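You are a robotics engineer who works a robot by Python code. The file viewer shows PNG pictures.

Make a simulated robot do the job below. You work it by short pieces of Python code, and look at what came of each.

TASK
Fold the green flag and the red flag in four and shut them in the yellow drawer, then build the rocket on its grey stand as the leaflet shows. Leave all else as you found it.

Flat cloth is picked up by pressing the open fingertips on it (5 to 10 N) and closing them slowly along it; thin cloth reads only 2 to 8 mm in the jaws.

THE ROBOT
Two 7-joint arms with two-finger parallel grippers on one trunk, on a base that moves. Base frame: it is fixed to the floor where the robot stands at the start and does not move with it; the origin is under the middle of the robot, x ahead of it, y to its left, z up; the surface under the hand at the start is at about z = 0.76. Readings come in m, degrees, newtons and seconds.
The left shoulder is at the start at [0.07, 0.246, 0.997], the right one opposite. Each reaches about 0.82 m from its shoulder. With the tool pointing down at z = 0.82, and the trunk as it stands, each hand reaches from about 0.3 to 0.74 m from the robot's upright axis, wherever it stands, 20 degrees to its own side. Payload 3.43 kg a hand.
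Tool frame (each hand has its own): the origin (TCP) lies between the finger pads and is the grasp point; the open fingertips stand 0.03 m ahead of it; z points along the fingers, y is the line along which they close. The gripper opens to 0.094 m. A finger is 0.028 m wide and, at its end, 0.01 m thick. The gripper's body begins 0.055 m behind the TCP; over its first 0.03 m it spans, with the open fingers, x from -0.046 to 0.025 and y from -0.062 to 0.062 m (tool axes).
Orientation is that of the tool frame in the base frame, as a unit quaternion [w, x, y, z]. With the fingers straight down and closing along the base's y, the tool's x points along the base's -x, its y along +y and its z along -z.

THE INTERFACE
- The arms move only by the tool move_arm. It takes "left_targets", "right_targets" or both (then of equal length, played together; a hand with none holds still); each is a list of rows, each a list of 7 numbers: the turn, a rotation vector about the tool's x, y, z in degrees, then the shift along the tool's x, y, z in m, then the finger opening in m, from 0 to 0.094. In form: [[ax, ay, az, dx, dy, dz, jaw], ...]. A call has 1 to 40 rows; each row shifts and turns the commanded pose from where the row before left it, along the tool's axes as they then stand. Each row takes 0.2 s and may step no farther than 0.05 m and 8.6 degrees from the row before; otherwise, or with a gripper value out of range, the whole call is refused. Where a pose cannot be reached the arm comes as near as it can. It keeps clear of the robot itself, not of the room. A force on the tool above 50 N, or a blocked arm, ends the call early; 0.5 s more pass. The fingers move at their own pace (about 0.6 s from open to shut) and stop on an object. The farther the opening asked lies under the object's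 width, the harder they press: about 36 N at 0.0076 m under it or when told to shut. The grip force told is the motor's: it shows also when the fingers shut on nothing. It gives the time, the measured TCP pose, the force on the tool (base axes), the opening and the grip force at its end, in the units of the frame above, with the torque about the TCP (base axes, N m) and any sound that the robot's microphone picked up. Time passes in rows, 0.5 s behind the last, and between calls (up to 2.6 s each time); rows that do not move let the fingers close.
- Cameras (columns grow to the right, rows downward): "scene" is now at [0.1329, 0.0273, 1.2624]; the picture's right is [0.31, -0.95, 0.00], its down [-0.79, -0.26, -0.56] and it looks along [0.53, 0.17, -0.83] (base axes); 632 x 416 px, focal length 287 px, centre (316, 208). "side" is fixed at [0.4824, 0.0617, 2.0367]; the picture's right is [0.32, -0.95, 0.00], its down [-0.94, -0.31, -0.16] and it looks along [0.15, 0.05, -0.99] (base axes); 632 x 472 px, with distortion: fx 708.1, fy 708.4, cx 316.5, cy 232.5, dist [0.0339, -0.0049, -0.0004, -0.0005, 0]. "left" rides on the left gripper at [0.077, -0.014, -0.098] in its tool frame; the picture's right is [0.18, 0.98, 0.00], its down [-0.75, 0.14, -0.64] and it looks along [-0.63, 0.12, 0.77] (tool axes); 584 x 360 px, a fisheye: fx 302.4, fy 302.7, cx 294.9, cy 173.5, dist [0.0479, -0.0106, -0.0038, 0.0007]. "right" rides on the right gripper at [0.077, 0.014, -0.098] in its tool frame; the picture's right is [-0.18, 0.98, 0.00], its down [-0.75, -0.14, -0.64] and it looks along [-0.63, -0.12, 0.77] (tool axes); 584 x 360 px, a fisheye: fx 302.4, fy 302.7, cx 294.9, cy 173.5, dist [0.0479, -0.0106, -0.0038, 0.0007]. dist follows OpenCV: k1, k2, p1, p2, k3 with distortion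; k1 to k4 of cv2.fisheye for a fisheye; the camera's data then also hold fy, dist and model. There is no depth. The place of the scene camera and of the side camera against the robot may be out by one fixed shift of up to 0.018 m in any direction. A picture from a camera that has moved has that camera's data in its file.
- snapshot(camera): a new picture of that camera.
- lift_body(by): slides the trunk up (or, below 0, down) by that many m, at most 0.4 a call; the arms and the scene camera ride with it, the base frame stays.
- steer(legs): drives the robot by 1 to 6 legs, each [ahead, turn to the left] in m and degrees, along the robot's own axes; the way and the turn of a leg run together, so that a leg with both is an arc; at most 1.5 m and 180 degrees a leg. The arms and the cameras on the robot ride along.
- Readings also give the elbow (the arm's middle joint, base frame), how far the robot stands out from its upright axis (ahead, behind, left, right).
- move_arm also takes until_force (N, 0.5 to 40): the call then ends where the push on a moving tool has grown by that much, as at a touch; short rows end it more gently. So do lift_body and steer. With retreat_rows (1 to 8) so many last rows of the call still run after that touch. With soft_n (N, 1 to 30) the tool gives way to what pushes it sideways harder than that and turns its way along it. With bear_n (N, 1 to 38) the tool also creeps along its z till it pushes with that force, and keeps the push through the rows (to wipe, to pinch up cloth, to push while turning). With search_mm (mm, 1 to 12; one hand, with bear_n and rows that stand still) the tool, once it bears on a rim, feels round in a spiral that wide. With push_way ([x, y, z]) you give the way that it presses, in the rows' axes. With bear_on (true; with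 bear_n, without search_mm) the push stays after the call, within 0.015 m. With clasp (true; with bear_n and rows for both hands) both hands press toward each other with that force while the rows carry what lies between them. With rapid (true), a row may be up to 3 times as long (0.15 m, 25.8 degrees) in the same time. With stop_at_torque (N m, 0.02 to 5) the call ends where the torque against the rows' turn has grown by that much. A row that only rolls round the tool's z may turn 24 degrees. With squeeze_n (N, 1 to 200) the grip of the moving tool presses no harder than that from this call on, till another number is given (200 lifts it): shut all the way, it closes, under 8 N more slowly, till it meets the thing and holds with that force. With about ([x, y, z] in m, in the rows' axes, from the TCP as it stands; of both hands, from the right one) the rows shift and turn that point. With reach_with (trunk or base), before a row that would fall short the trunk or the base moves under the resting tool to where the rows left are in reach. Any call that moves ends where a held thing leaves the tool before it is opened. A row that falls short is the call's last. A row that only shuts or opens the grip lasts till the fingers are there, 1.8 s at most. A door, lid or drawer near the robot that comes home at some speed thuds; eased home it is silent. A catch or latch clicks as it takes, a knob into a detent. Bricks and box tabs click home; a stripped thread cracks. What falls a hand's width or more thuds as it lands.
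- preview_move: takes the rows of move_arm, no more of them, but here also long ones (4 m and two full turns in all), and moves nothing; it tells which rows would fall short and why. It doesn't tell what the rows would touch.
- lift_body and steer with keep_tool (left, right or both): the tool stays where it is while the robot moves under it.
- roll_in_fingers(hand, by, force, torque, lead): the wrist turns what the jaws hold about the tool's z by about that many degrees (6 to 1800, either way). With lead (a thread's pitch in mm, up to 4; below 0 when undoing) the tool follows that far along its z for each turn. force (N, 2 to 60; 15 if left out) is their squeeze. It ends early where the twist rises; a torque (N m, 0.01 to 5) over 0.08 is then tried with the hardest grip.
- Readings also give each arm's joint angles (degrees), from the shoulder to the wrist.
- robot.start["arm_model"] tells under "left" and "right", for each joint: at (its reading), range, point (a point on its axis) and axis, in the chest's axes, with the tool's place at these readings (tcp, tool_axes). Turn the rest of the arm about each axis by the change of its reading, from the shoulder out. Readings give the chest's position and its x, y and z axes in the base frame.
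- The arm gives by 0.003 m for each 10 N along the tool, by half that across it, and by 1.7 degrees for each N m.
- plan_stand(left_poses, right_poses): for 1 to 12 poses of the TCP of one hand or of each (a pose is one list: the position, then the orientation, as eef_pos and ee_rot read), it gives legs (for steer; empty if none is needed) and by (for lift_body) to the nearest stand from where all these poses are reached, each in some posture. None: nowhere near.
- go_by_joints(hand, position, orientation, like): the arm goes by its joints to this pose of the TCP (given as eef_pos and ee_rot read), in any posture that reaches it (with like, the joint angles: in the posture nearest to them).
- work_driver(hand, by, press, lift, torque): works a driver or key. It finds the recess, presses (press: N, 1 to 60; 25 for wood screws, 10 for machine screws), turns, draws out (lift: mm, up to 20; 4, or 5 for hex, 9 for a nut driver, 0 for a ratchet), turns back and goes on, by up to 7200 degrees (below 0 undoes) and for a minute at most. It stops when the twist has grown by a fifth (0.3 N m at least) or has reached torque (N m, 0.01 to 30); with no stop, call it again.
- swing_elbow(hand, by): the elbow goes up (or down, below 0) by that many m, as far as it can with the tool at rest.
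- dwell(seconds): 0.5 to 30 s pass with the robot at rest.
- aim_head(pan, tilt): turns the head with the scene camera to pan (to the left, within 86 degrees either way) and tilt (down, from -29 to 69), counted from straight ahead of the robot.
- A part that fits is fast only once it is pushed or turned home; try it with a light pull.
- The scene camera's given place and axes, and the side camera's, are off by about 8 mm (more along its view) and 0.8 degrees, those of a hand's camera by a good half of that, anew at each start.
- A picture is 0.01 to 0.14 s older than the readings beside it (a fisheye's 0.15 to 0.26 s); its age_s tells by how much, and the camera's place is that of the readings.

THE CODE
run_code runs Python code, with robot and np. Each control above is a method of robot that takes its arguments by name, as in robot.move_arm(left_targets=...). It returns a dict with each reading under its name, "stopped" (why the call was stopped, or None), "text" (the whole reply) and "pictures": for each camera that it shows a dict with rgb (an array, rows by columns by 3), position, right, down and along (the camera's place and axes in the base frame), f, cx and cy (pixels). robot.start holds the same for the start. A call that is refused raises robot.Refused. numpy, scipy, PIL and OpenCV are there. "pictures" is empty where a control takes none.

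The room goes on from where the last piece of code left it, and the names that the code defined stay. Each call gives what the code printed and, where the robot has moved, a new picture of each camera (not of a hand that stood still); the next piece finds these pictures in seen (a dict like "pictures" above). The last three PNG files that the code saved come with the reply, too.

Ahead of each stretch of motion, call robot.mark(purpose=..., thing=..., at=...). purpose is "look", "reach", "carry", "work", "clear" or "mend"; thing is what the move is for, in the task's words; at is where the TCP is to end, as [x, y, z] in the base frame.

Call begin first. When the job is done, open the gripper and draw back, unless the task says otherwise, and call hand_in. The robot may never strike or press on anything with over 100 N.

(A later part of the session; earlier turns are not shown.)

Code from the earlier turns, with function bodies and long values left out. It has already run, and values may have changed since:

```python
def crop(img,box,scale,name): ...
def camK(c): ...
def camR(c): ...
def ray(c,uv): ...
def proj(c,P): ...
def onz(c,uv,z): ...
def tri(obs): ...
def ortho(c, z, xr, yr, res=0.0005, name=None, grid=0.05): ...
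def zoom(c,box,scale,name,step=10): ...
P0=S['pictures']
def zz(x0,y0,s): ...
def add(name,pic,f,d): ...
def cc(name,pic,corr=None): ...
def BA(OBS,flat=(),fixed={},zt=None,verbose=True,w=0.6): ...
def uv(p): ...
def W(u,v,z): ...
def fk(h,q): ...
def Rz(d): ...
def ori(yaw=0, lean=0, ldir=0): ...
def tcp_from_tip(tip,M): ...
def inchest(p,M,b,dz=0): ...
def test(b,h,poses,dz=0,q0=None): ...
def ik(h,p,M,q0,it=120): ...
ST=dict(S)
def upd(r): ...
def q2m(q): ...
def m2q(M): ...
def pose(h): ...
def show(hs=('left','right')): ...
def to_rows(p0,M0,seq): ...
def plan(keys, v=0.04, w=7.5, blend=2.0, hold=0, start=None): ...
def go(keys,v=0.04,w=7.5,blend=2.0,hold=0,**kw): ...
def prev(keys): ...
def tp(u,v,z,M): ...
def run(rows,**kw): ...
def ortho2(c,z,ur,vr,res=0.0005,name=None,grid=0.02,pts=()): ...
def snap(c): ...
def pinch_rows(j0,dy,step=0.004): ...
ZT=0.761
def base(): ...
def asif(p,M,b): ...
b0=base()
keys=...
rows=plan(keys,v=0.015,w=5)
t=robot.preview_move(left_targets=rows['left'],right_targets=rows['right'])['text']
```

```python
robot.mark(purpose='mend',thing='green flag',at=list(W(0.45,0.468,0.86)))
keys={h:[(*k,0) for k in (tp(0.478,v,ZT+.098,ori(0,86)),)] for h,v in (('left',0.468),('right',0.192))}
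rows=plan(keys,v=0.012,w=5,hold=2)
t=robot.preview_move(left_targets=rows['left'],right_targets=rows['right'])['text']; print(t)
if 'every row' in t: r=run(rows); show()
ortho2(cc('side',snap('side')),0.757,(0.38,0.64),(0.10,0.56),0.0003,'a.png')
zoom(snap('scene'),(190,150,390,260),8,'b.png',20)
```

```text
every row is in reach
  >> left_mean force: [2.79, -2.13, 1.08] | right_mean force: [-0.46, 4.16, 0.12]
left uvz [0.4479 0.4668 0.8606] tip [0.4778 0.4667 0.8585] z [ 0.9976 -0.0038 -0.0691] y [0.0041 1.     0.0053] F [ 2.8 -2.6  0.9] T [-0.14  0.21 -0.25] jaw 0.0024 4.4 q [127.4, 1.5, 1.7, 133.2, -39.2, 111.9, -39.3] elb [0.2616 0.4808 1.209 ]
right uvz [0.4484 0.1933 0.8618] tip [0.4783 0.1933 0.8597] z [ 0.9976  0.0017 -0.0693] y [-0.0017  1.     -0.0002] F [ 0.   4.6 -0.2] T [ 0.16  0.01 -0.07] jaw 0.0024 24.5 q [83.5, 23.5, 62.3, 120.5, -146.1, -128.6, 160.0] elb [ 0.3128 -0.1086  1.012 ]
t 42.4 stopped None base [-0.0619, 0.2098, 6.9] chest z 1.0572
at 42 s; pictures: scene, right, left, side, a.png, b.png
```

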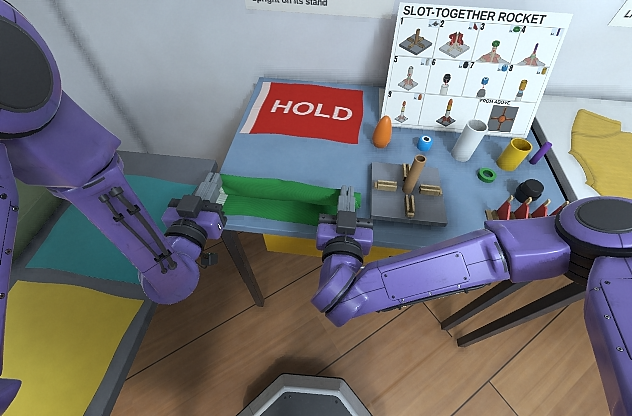

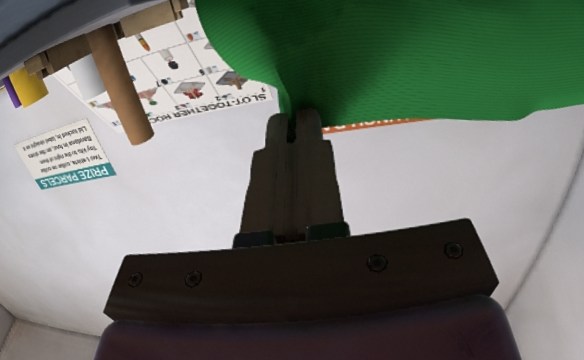

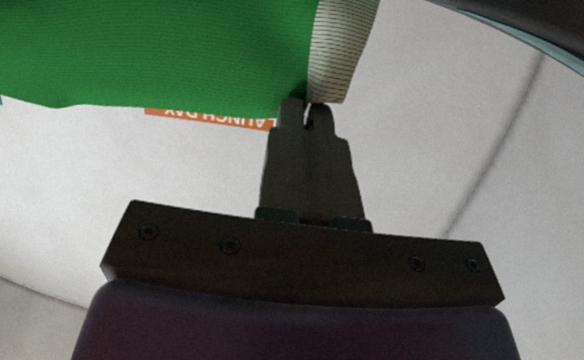

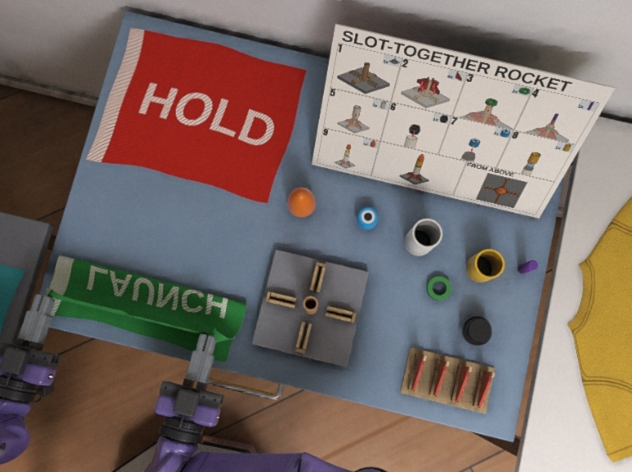

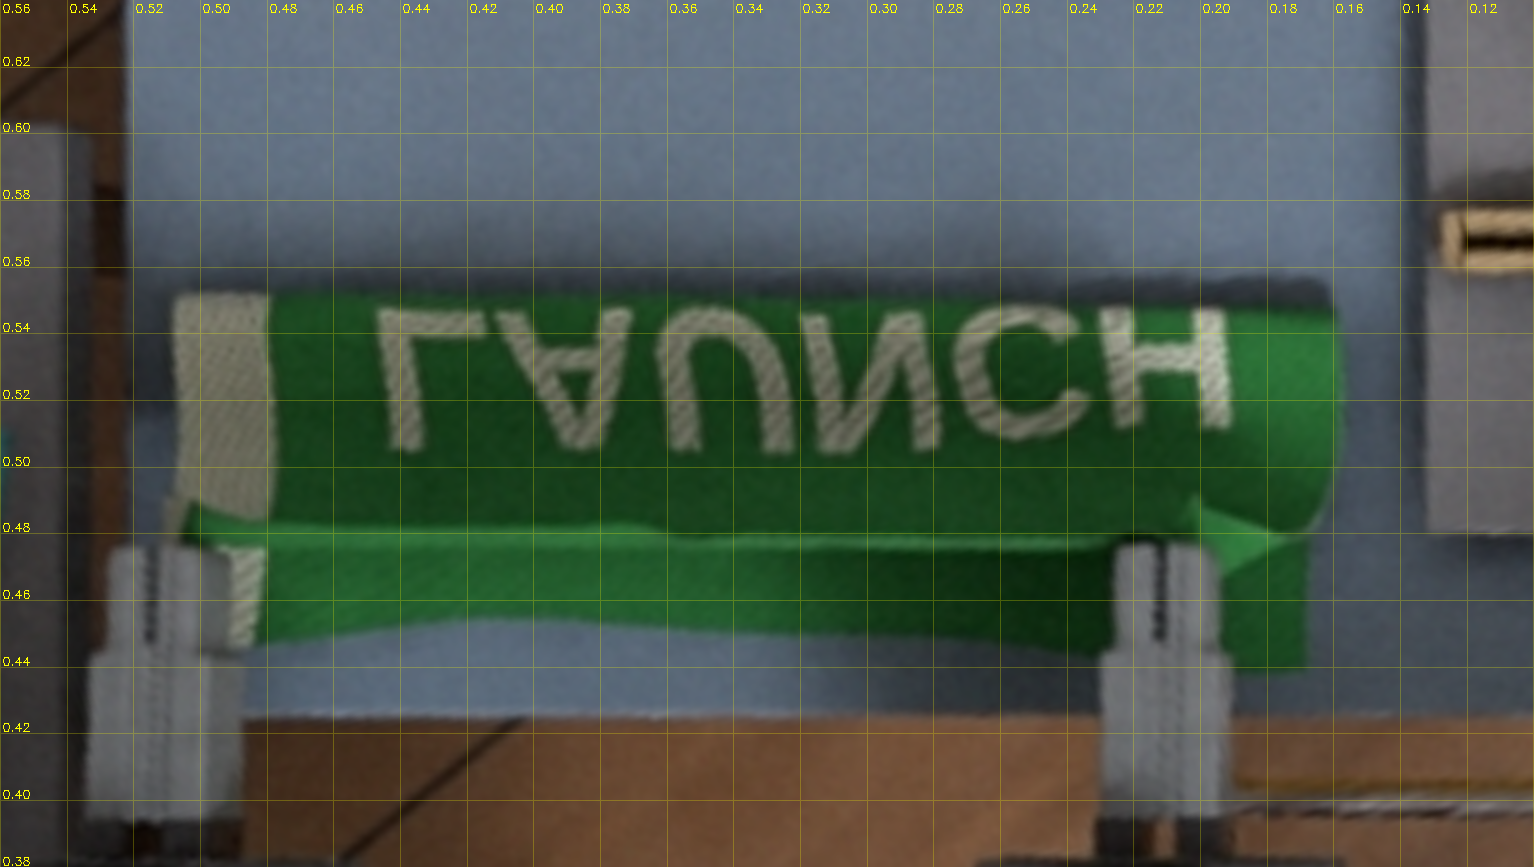

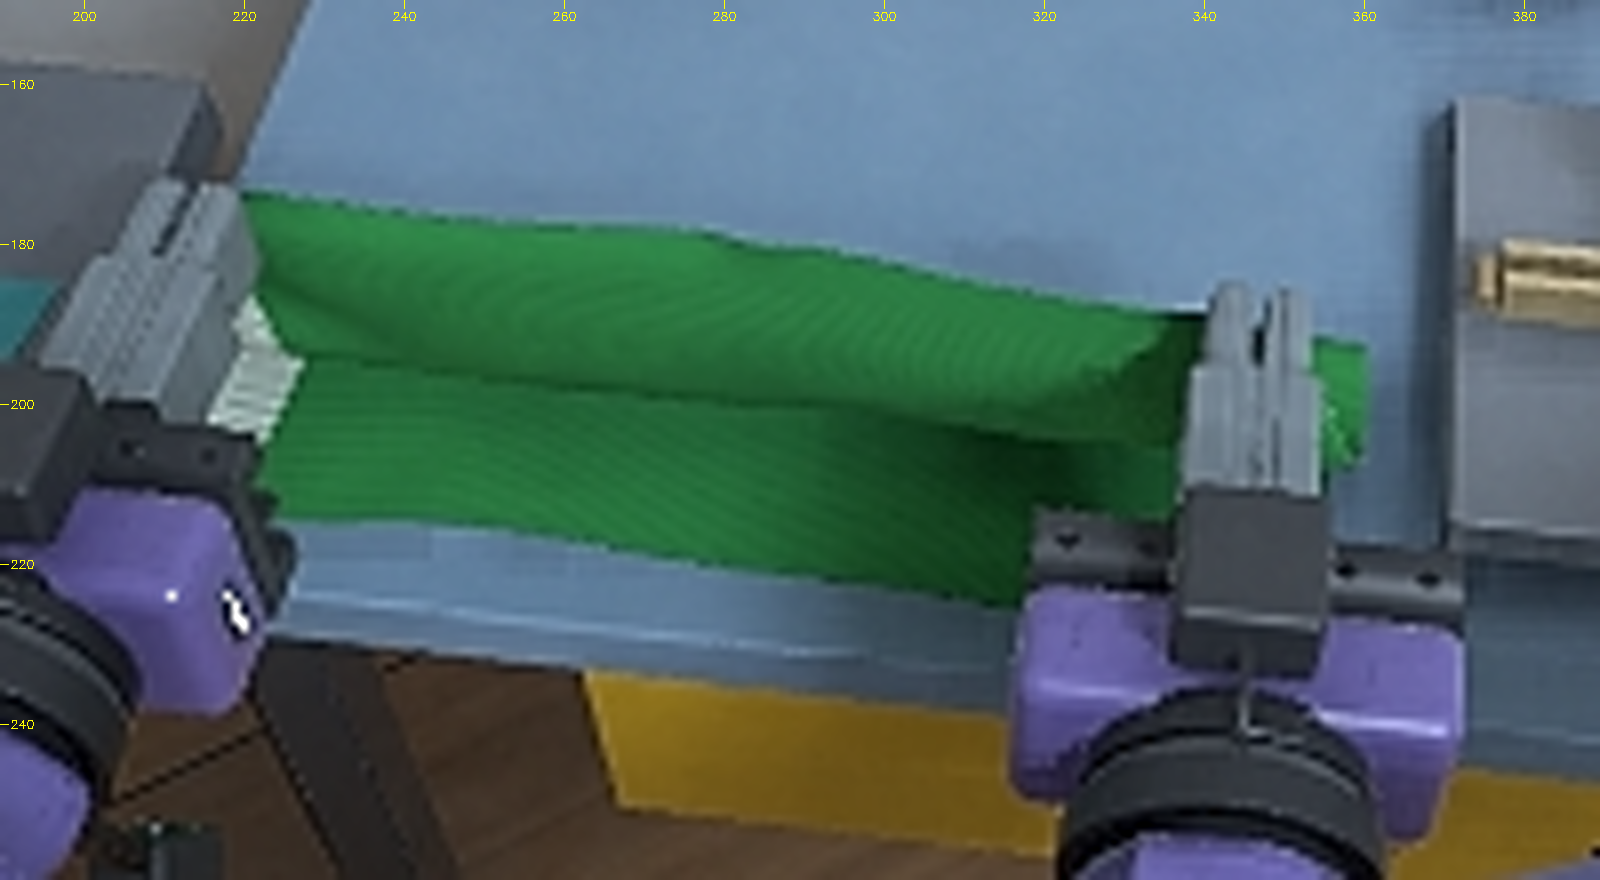

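```python
robot.mark(purpose='work',thing='green flag',at=list(W(0.435,0.467,0.79)))
keys={h:[(*k,0) for k in (tp(0.545,v,ZT+.092,ori(0,84)),tp(0.505,v,ZT+.055,ori(0,86)),tp(0.47,v,ZT+.028,ori(0,88)))] for h,v in (('left',0.467),('right',0.193))}
rows=plan(keys,v=0.014,w=5,hold=0)
t=robot.preview_move(left_targets=rows['left'],right_targets=rows['right'])['text']; print(t)
if 'every row' in t: r=run(rows); show()
ortho2(cc('side',snap('side')),0.757,(0.38,0.64),(0.10,0.56),0.0003,'a.png')
zoom(snap('scene'),(190,150,390,260),8,'b.png',20)
```

```text
every row is in reach
left uvz [0.4409 0.4667 0.7906] tip [0.4708 0.4667 0.7896] z [ 0.9995  0.0002 -0.0328] y [-0.0004  1.     -0.0058] F [ 3.4 -2.7  1.6] T [-0.13  0.26 -0.25] jaw 0.0024 4.2 q [110.3, -4.6, -0.6, 123.1, -43.0, 126.0, -41.6] elb [0.2966 0.4531 1.129 ]
right uvz [0.4399 0.1931 0.79  ] tip [0.4699 0.1932 0.7889] z [ 0.9993  0.0017 -0.0381] y [-0.0017  1.      0.0015] F [0.1 4.5 0.9] T [ 0.17  0.1  -0.02] jaw 0.0024 24.7 q [75.0, 19.5, 56.8, 111.3, -153.5, -129.9, 166.7] elb [ 0.3071 -0.0902  0.969 ]
t 46.1 stopped None base [-0.0619, 0.2098, 6.9] chest z 1.0572
at 46 s; pictures: scene, right, left, side, a.png, b.png
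```

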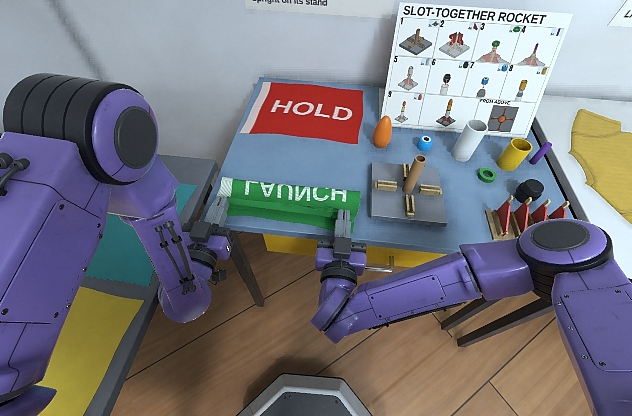

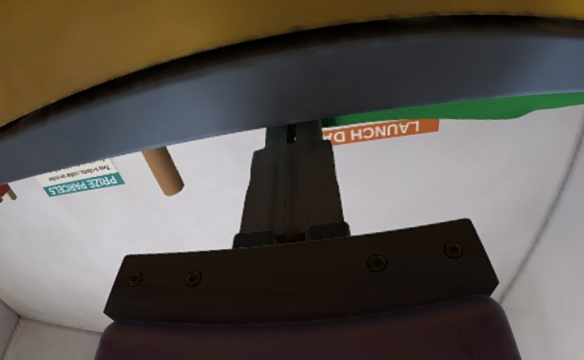

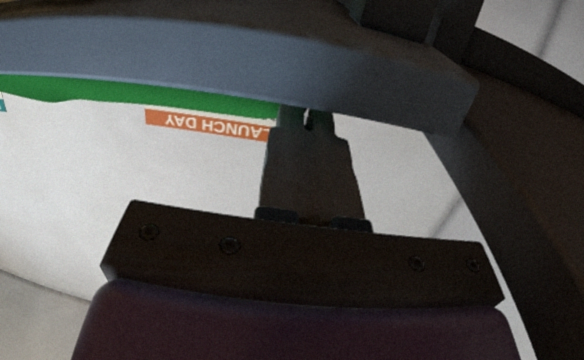

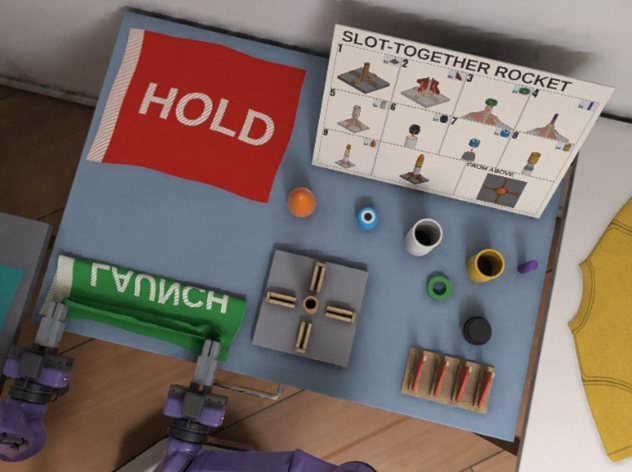

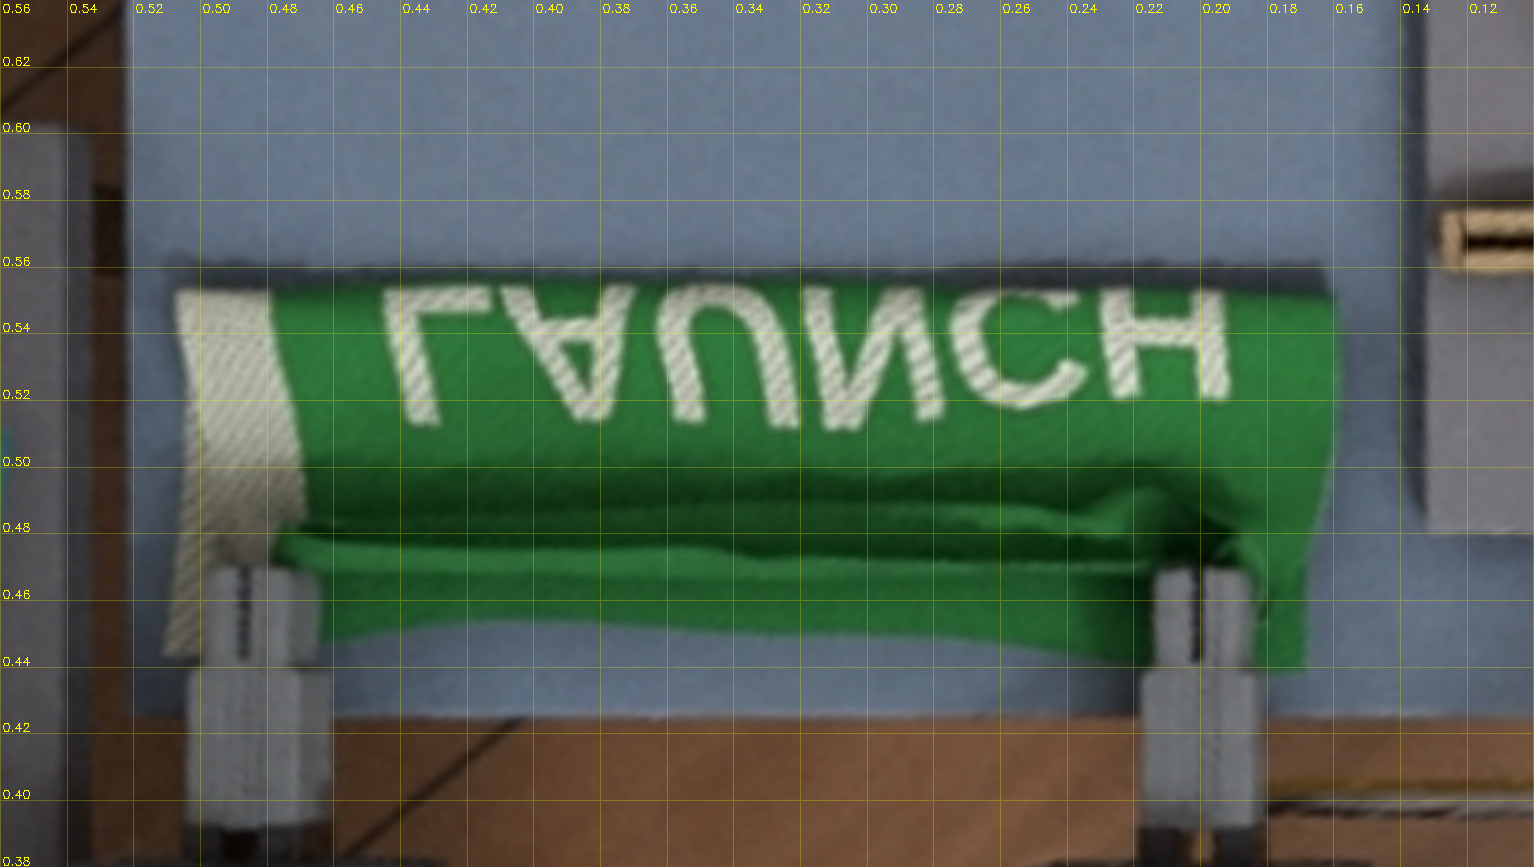

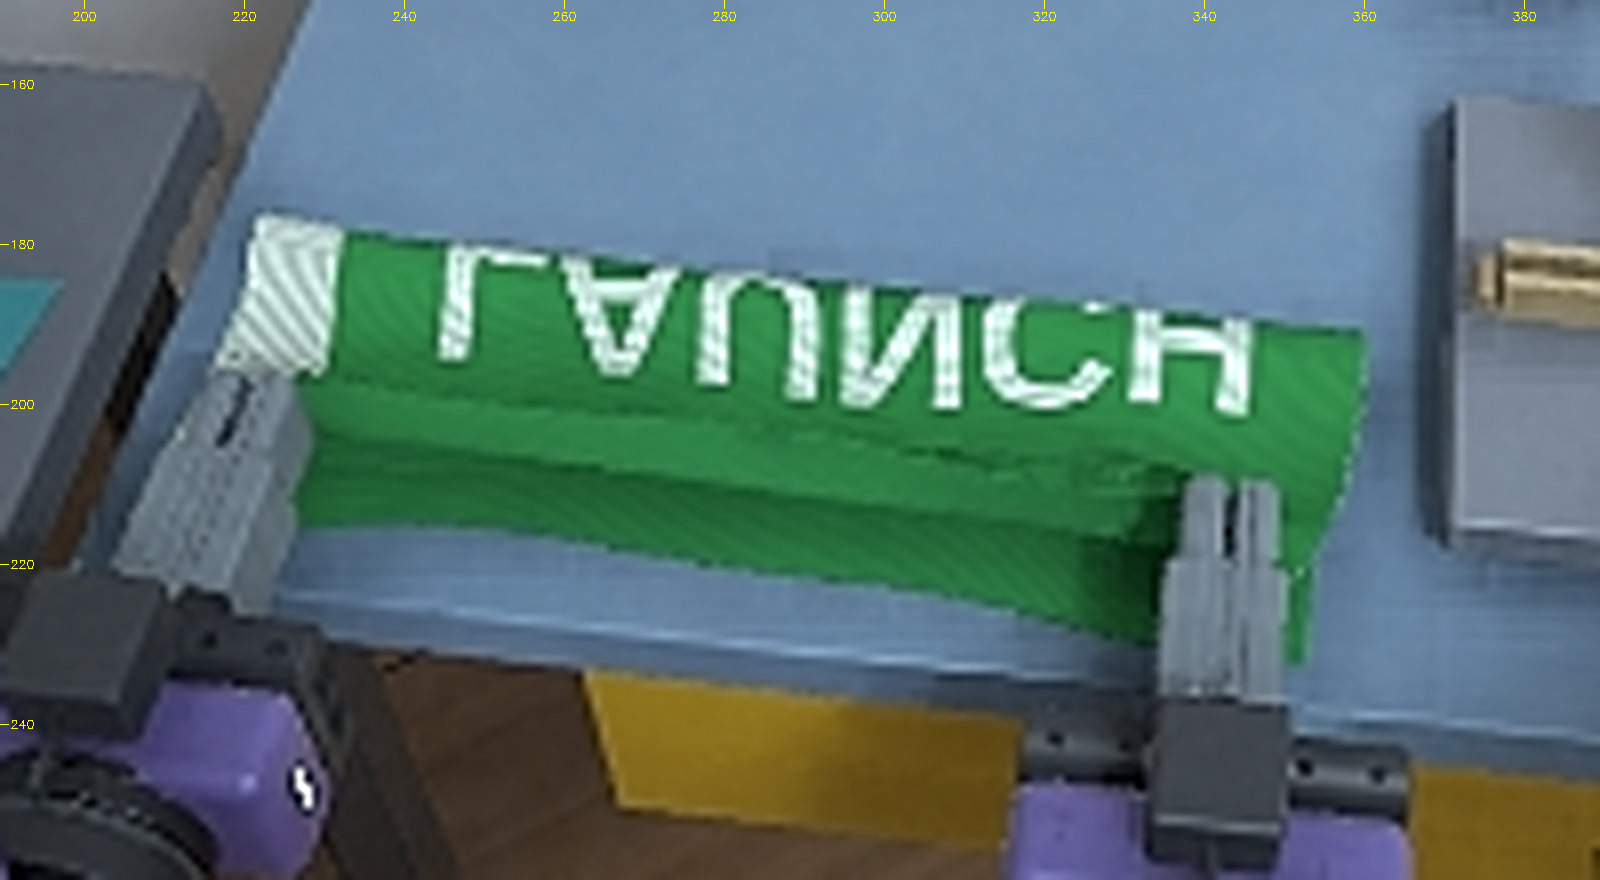

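```python
robot.mark(purpose='mend',thing='green flag',at=list(W(0.49,0.467,0.85)))
keys={h:[(*k,0) for k in (tp(0.53,v,ZT+.105,ori(0,82)),tp(0.598,v,ZT+.138,ori(0,76)))] for h,v in (('left',0.467),('right',0.193))}
rows=plan(keys,v=0.02,w=5,hold=1)
t=robot.preview_move(left_targets=rows['left'],right_targets=rows['right'])['text']; print(t)
if 'every row' in t:
    r=run(rows); show()
    a=ortho2(cc('side',snap('side')),0.757,(0.38,0.64),(0.10,0.56),0.0003,'c.png')
    keys={h:[(*k,0) for k in (tp(0.57,v,ZT+.132,ori(0,79)),tp(0.52,v,ZT+.088,ori(0,84)))] for h,v in (('left',0.467),('right',0.193))}
    r=go(keys,v=0.014,w=5); show()
ortho2(cc('side',snap('side')),0.757,(0.38,0.64),(0.10,0.56),0.0003,'a.png')
```

```text
every row is in reach
left uvz [0.568  0.467  0.9062] tip [0.5971 0.4669 0.8989] z [ 0.97   -0.0021 -0.243 ] y [ 0.0019  1.     -0.001 ] F [ 2.  -3.3  0.6] T [-0.21  0.2  -0.28] jaw 0.0024 4.6 q [137.0, 11.0, 7.6, 115.9, -18.4, 62.8, -30.1] elb [0.2278 0.5245 1.245 ]
right uvz [0.5684 0.1925 0.9072] tip [0.5975 0.1925 0.9   ] z [ 0.9707 -0.0005 -0.2402] y [0.0007 1.     0.0005] F [-0.1  4.8  0. ] T [0.13 0.01 0.01] jaw 0.0024 24.3 q [99.0, 23.4, 63.9, 105.9, -139.9, -93.2, 139.7] elb [ 0.3148 -0.1078  1.087 ]
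t 49.2 stopped None base [-0.0619, 0.2098, 6.9] chest z 1.0565
left uvz [0.4904 0.4669 0.852 ] tip [0.5202 0.467  0.8487] z [ 0.9941  0.002  -0.1087] y [-0.0016  1.      0.0042] F [ 2.4 -3.1  1.1] T [-0.13  0.25 -0.18] jaw 0.0024 4.4 q [126.5, 5.2, 3.6, 125.5, -34.1, 98.8, -36.4] elb [0.2629 0.4978 1.205 ]
right uvz [0.4908 0.1932 0.8518] tip [0.5206 0.1933 0.8487] z [ 0.9947  0.0019 -0.1032] y [-0.0017  1.      0.0011] F [-0.2  4.2  0.8] T [0.16 0.13 0.02] jaw 0.0024 24.5 q [87.9, 22.1, 59.8, 113.8, -147.5, -116.5, 157.0] elb [ 0.3173 -0.102   1.031 ]
t 51.6 stopped None base [-0.0619, 0.2098, 6.9] chest z 1.0566
at 52 s; pictures: scene, right, left, side, c.png, a.png
```

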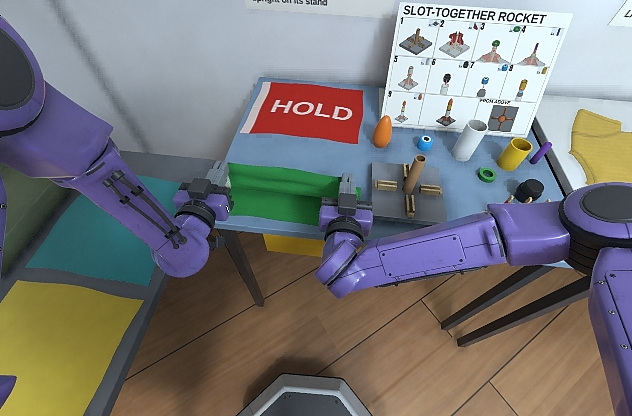

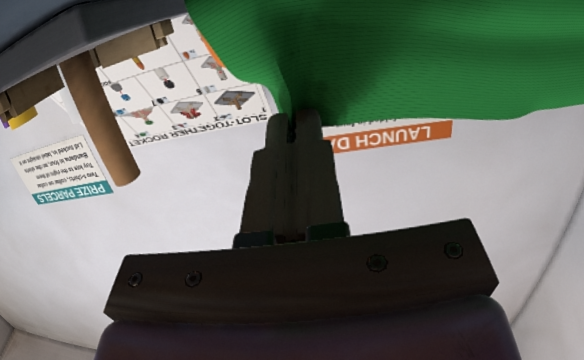

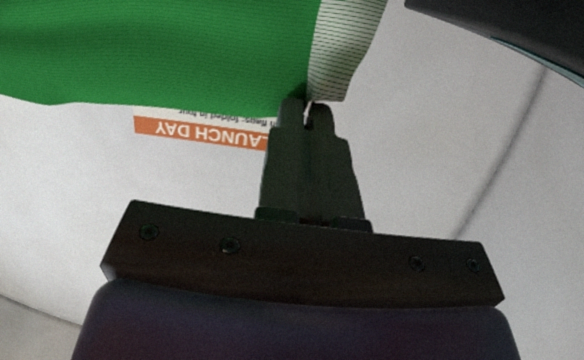

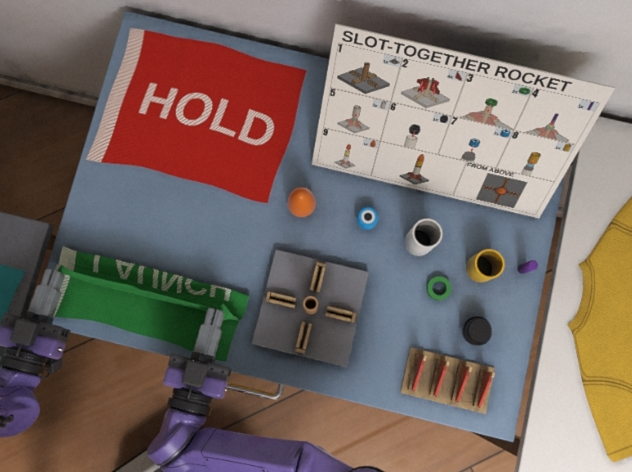

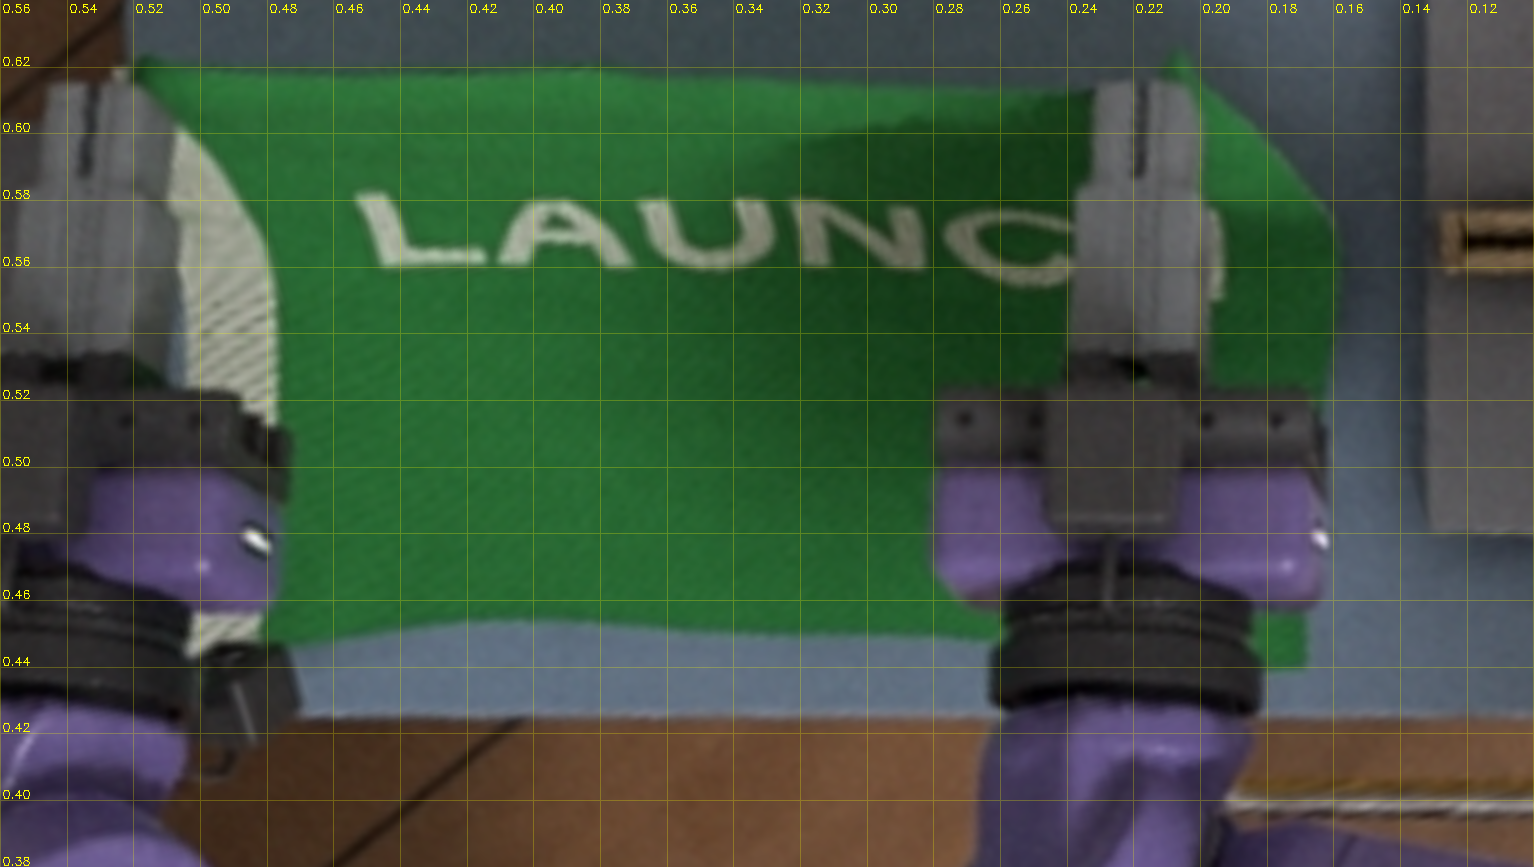

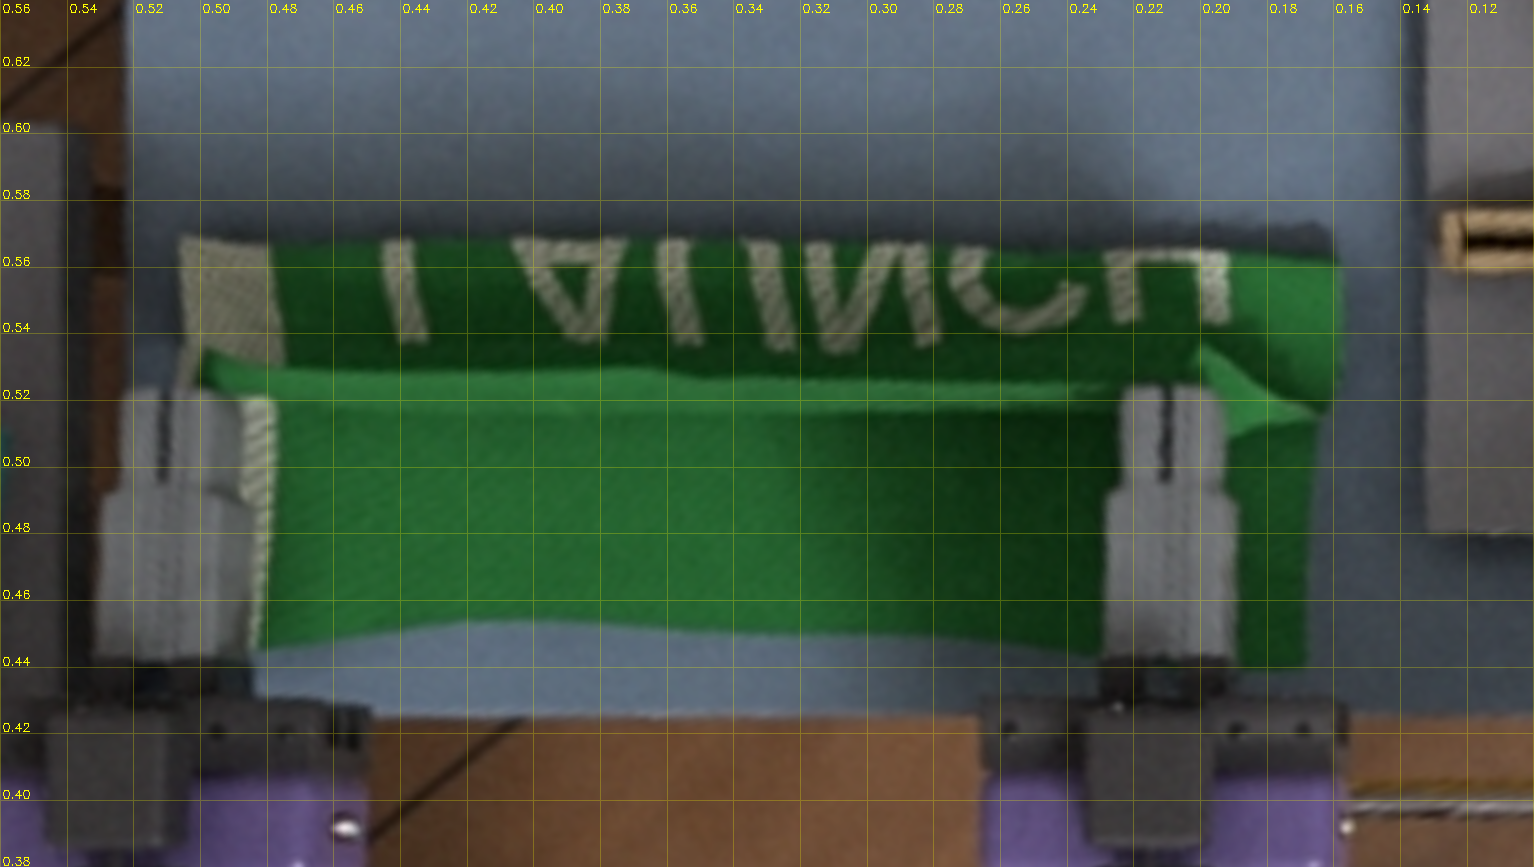

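```python
robot.mark(purpose='work',thing='green flag',at=list(W(0.42,0.467,0.785)))
keys={h:[(*k,0) for k in (tp(0.48,v,ZT+.049,ori(0,87)),tp(0.449,v,ZT+.021,ori(0,89)))] for h,v in (('left',0.467),('right',0.193))}
r=go(keys,v=0.012,w=5); show()
ortho2(cc('side',snap('side')),0.757,(0.38,0.64),(0.10,0.56),0.0003,'c.png')
if not r['bad']:
    robot.mark(purpose='clear',thing='green flag',at=list(W(0.37,0.467,0.80)))
    r=run({h:[[0,0,0,0,0,0,0.03]] for h in ('left','right')})
    keys={h:[(*k,0.04) for k in (tp(0.415,v,ZT+.026,ori(0,86)),tp(0.405,v,ZT+.06,ori(0,75)))] for h,v in (('left',0.467),('right',0.193))}
    r=go(keys,v=0.015,w=5); show()
ortho2(cc('side',snap('side')),0.757,(0.38,0.64),(0.10,0.56),0.0003,'a.png')
zoom(snap('scene'),(190,150,390,260),8,'b.png',20)
```

```text
left uvz [0.42   0.4669 0.7825] tip [0.45   0.4668 0.7822] z [ 1.     -0.0012 -0.0086] y [ 0.0012  1.     -0.0025] F [ 3.6 -2.9  1.7] T [-0.12  0.24 -0.21] jaw 0.0024 4.4 q [106.9, -8.2, -2.2, 124.0, -45.6, 135.0, -44.4] elb [0.2993 0.4349 1.112 ]
right uvz [0.4191 0.1933 0.7846] tip [0.4491 0.1932 0.7842] z [ 0.9999 -0.0026 -0.0128] y [ 0.0025  1.     -0.001 ] F [-0.1  4.2  3.3] T [ 0.15 -0.09 -0.03] jaw 0.0024 24.2 q [71.1, 19.5, 57.2, 112.1, -154.4, -135.6, 168.6] elb [ 0.3011 -0.0907  0.951 ]
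t 54.2 stopped None base [-0.0619, 0.2098, 6.9] chest z 1.0567
  >> left_mean force: [3.4, 1.67, 1.42] | right_mean force: [-0.23, 1.14, 0.49]
left uvz [0.3771 0.4668 0.8273] tip [0.4061 0.467  0.8195] z [ 0.9657  0.0081 -0.2595] y [-0.0077  1.      0.0023] F [1.  1.3 0.2] T [-0.11  0.11 -0.17] jaw 0.0405 0.0 q [126.4, 0.5, 1.4, 143.8, -38.1, 112.9, -39.0] elb [0.2652 0.4755 1.204 ]
right uvz [0.3753 0.1924 0.8265] tip [0.4042 0.1923 0.8186] z [ 0.9646 -0.0034 -0.2639] y [ 0.0031  1.     -0.0018] F [ 0.3 -0.   0.3] T [ 0.08  0.05 -0.05] jaw 0.0399 0.1 q [70.0, 25.5, 68.6, 128.8, -139.7, -139.5, 160.2] elb [ 0.2941 -0.1173  0.953 ]
t 62.1 stopped None base [-0.0619, 0.2098, 6.9] chest z 1.0566
at 62 s; pictures: scene, right, left, side, c.png, a.png, b.png
```

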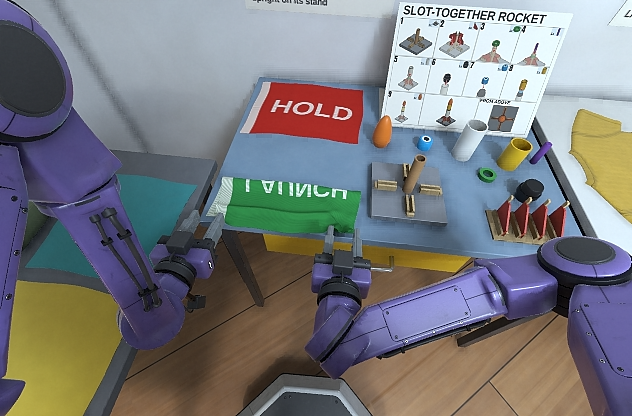

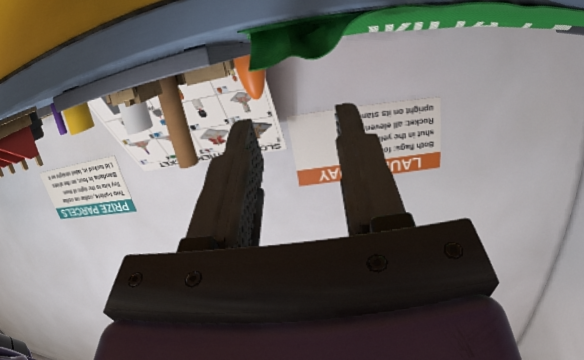

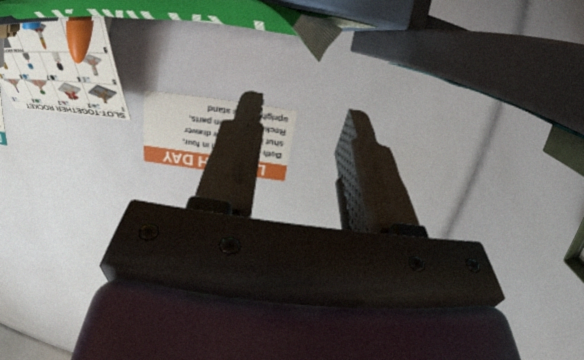

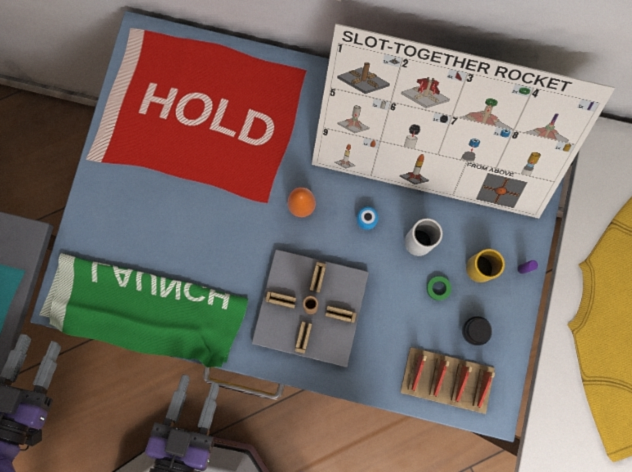

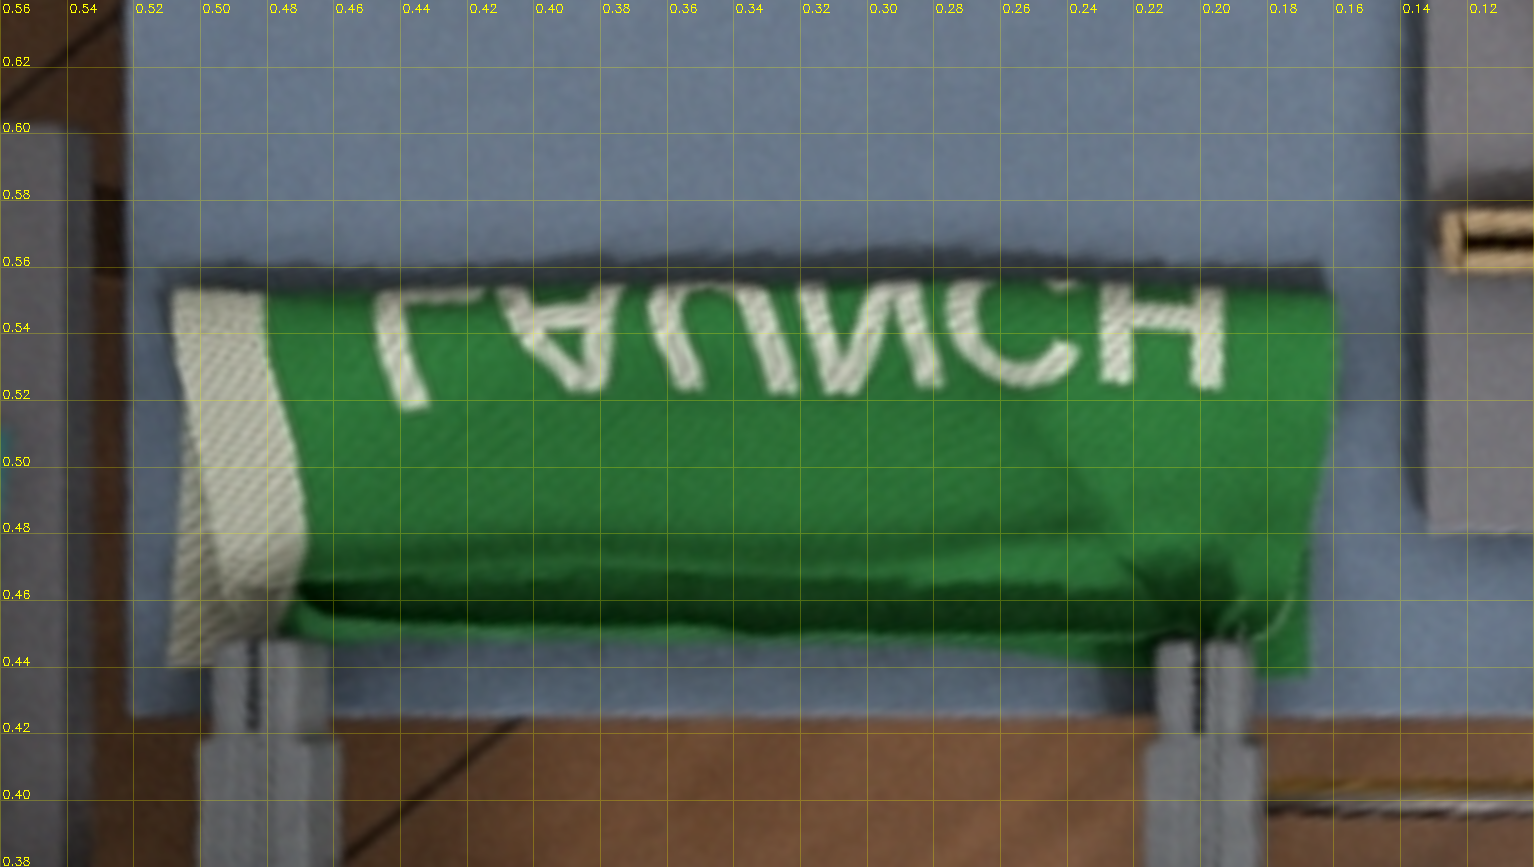

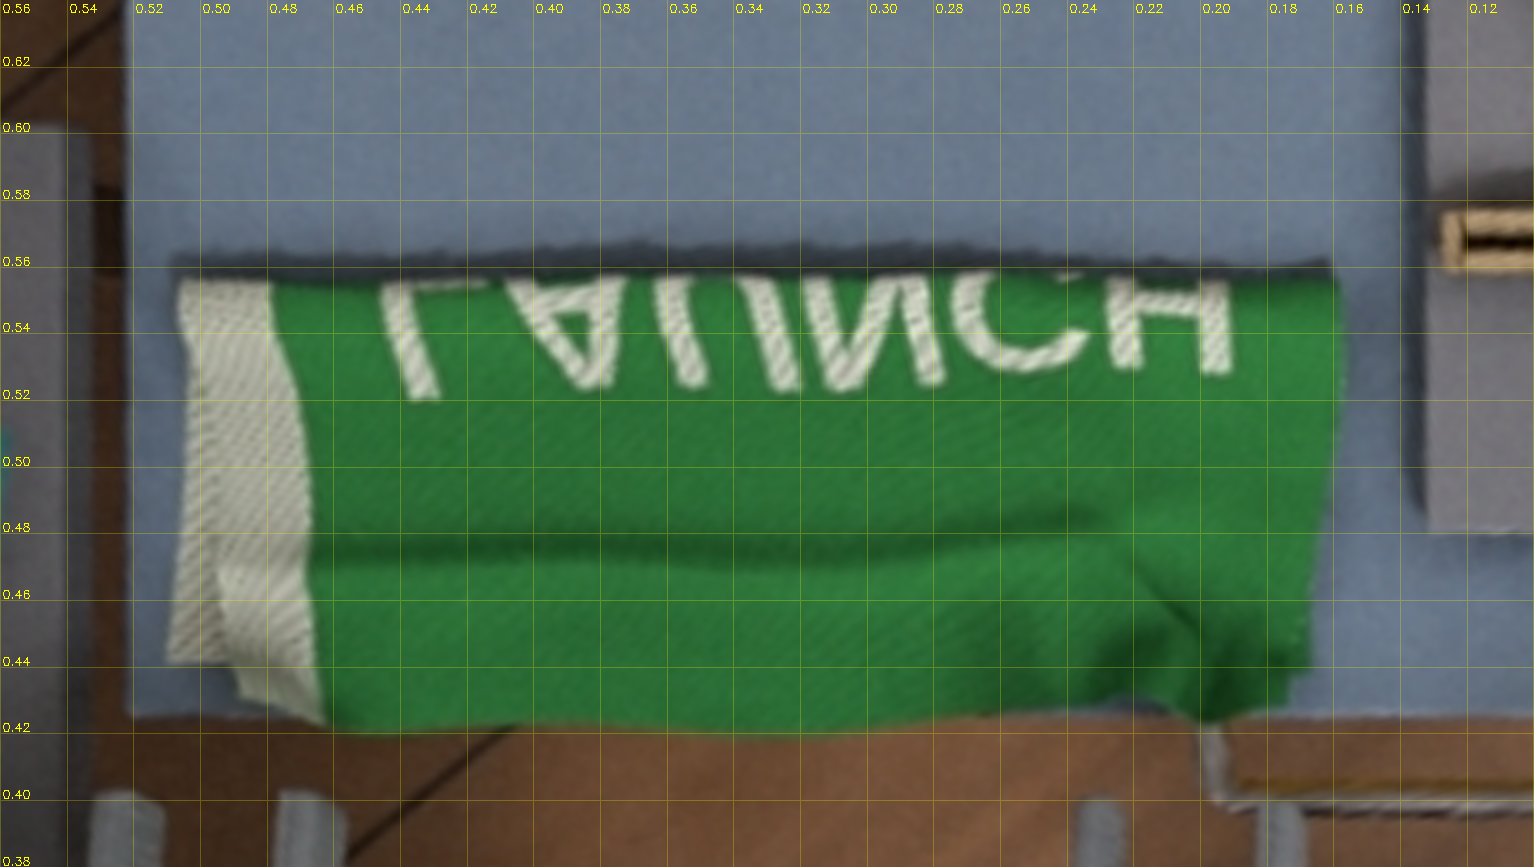

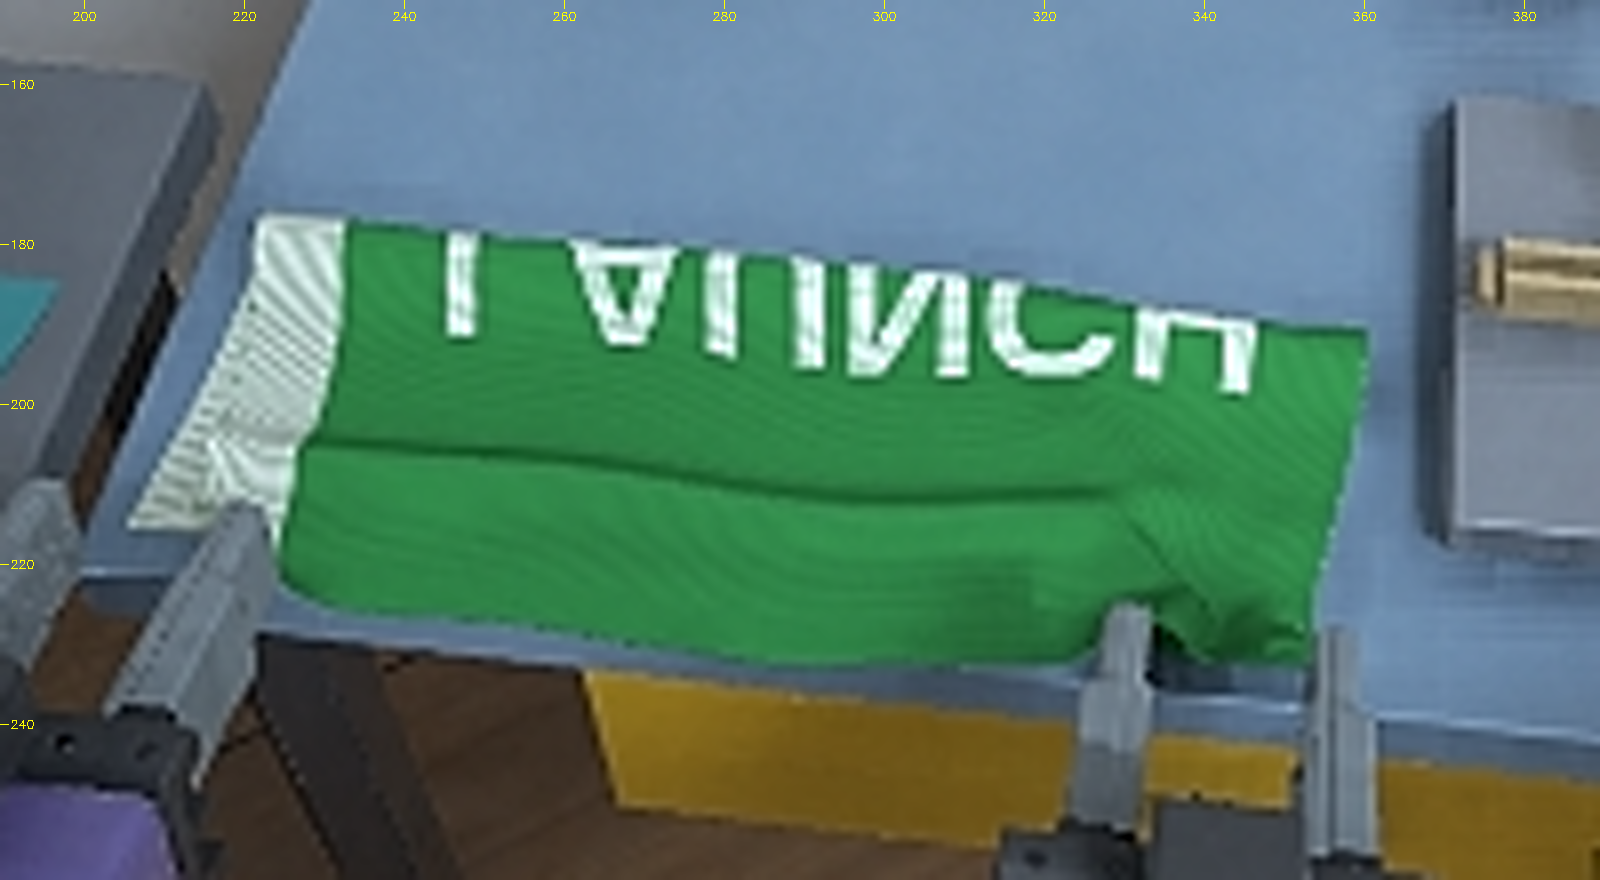

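```python
P3={c:snap(c) for c in ['scene','side']}
zoom(P3['scene'],(370,0,590,160),7,'a.png',20)
ortho2(cc('side',P3['side']),0.757,(0.68,1.05),(0.06,0.56),0.0004,'b.png')
sd=cc('side',P0['side']); sc=cc('scene',P3['scene'])
for n,a,b in (('TL',(335.0,23.6),(405,2)),('TR',(614.5,87),(574,11)),('BL',(311.7,164.5),(384,126)),('BR',(539,218),(535,137))):
    X,e=tri([(sd,a),(sc,b)]); print(n,uv(X),e)
```

```text
TL [0.9713 0.0971 1.025 ] [0.0088, 0.0088]
TR [ 0.9728 -0.3198  1.0265] [0.0009, 0.0009]
BL [0.8196 0.097  0.7583] [0.0085, 0.0085]
BR [ 0.8133 -0.3255  0.7724] [0.01, 0.01]
at 62 s; pictures: a.png, b.png
```

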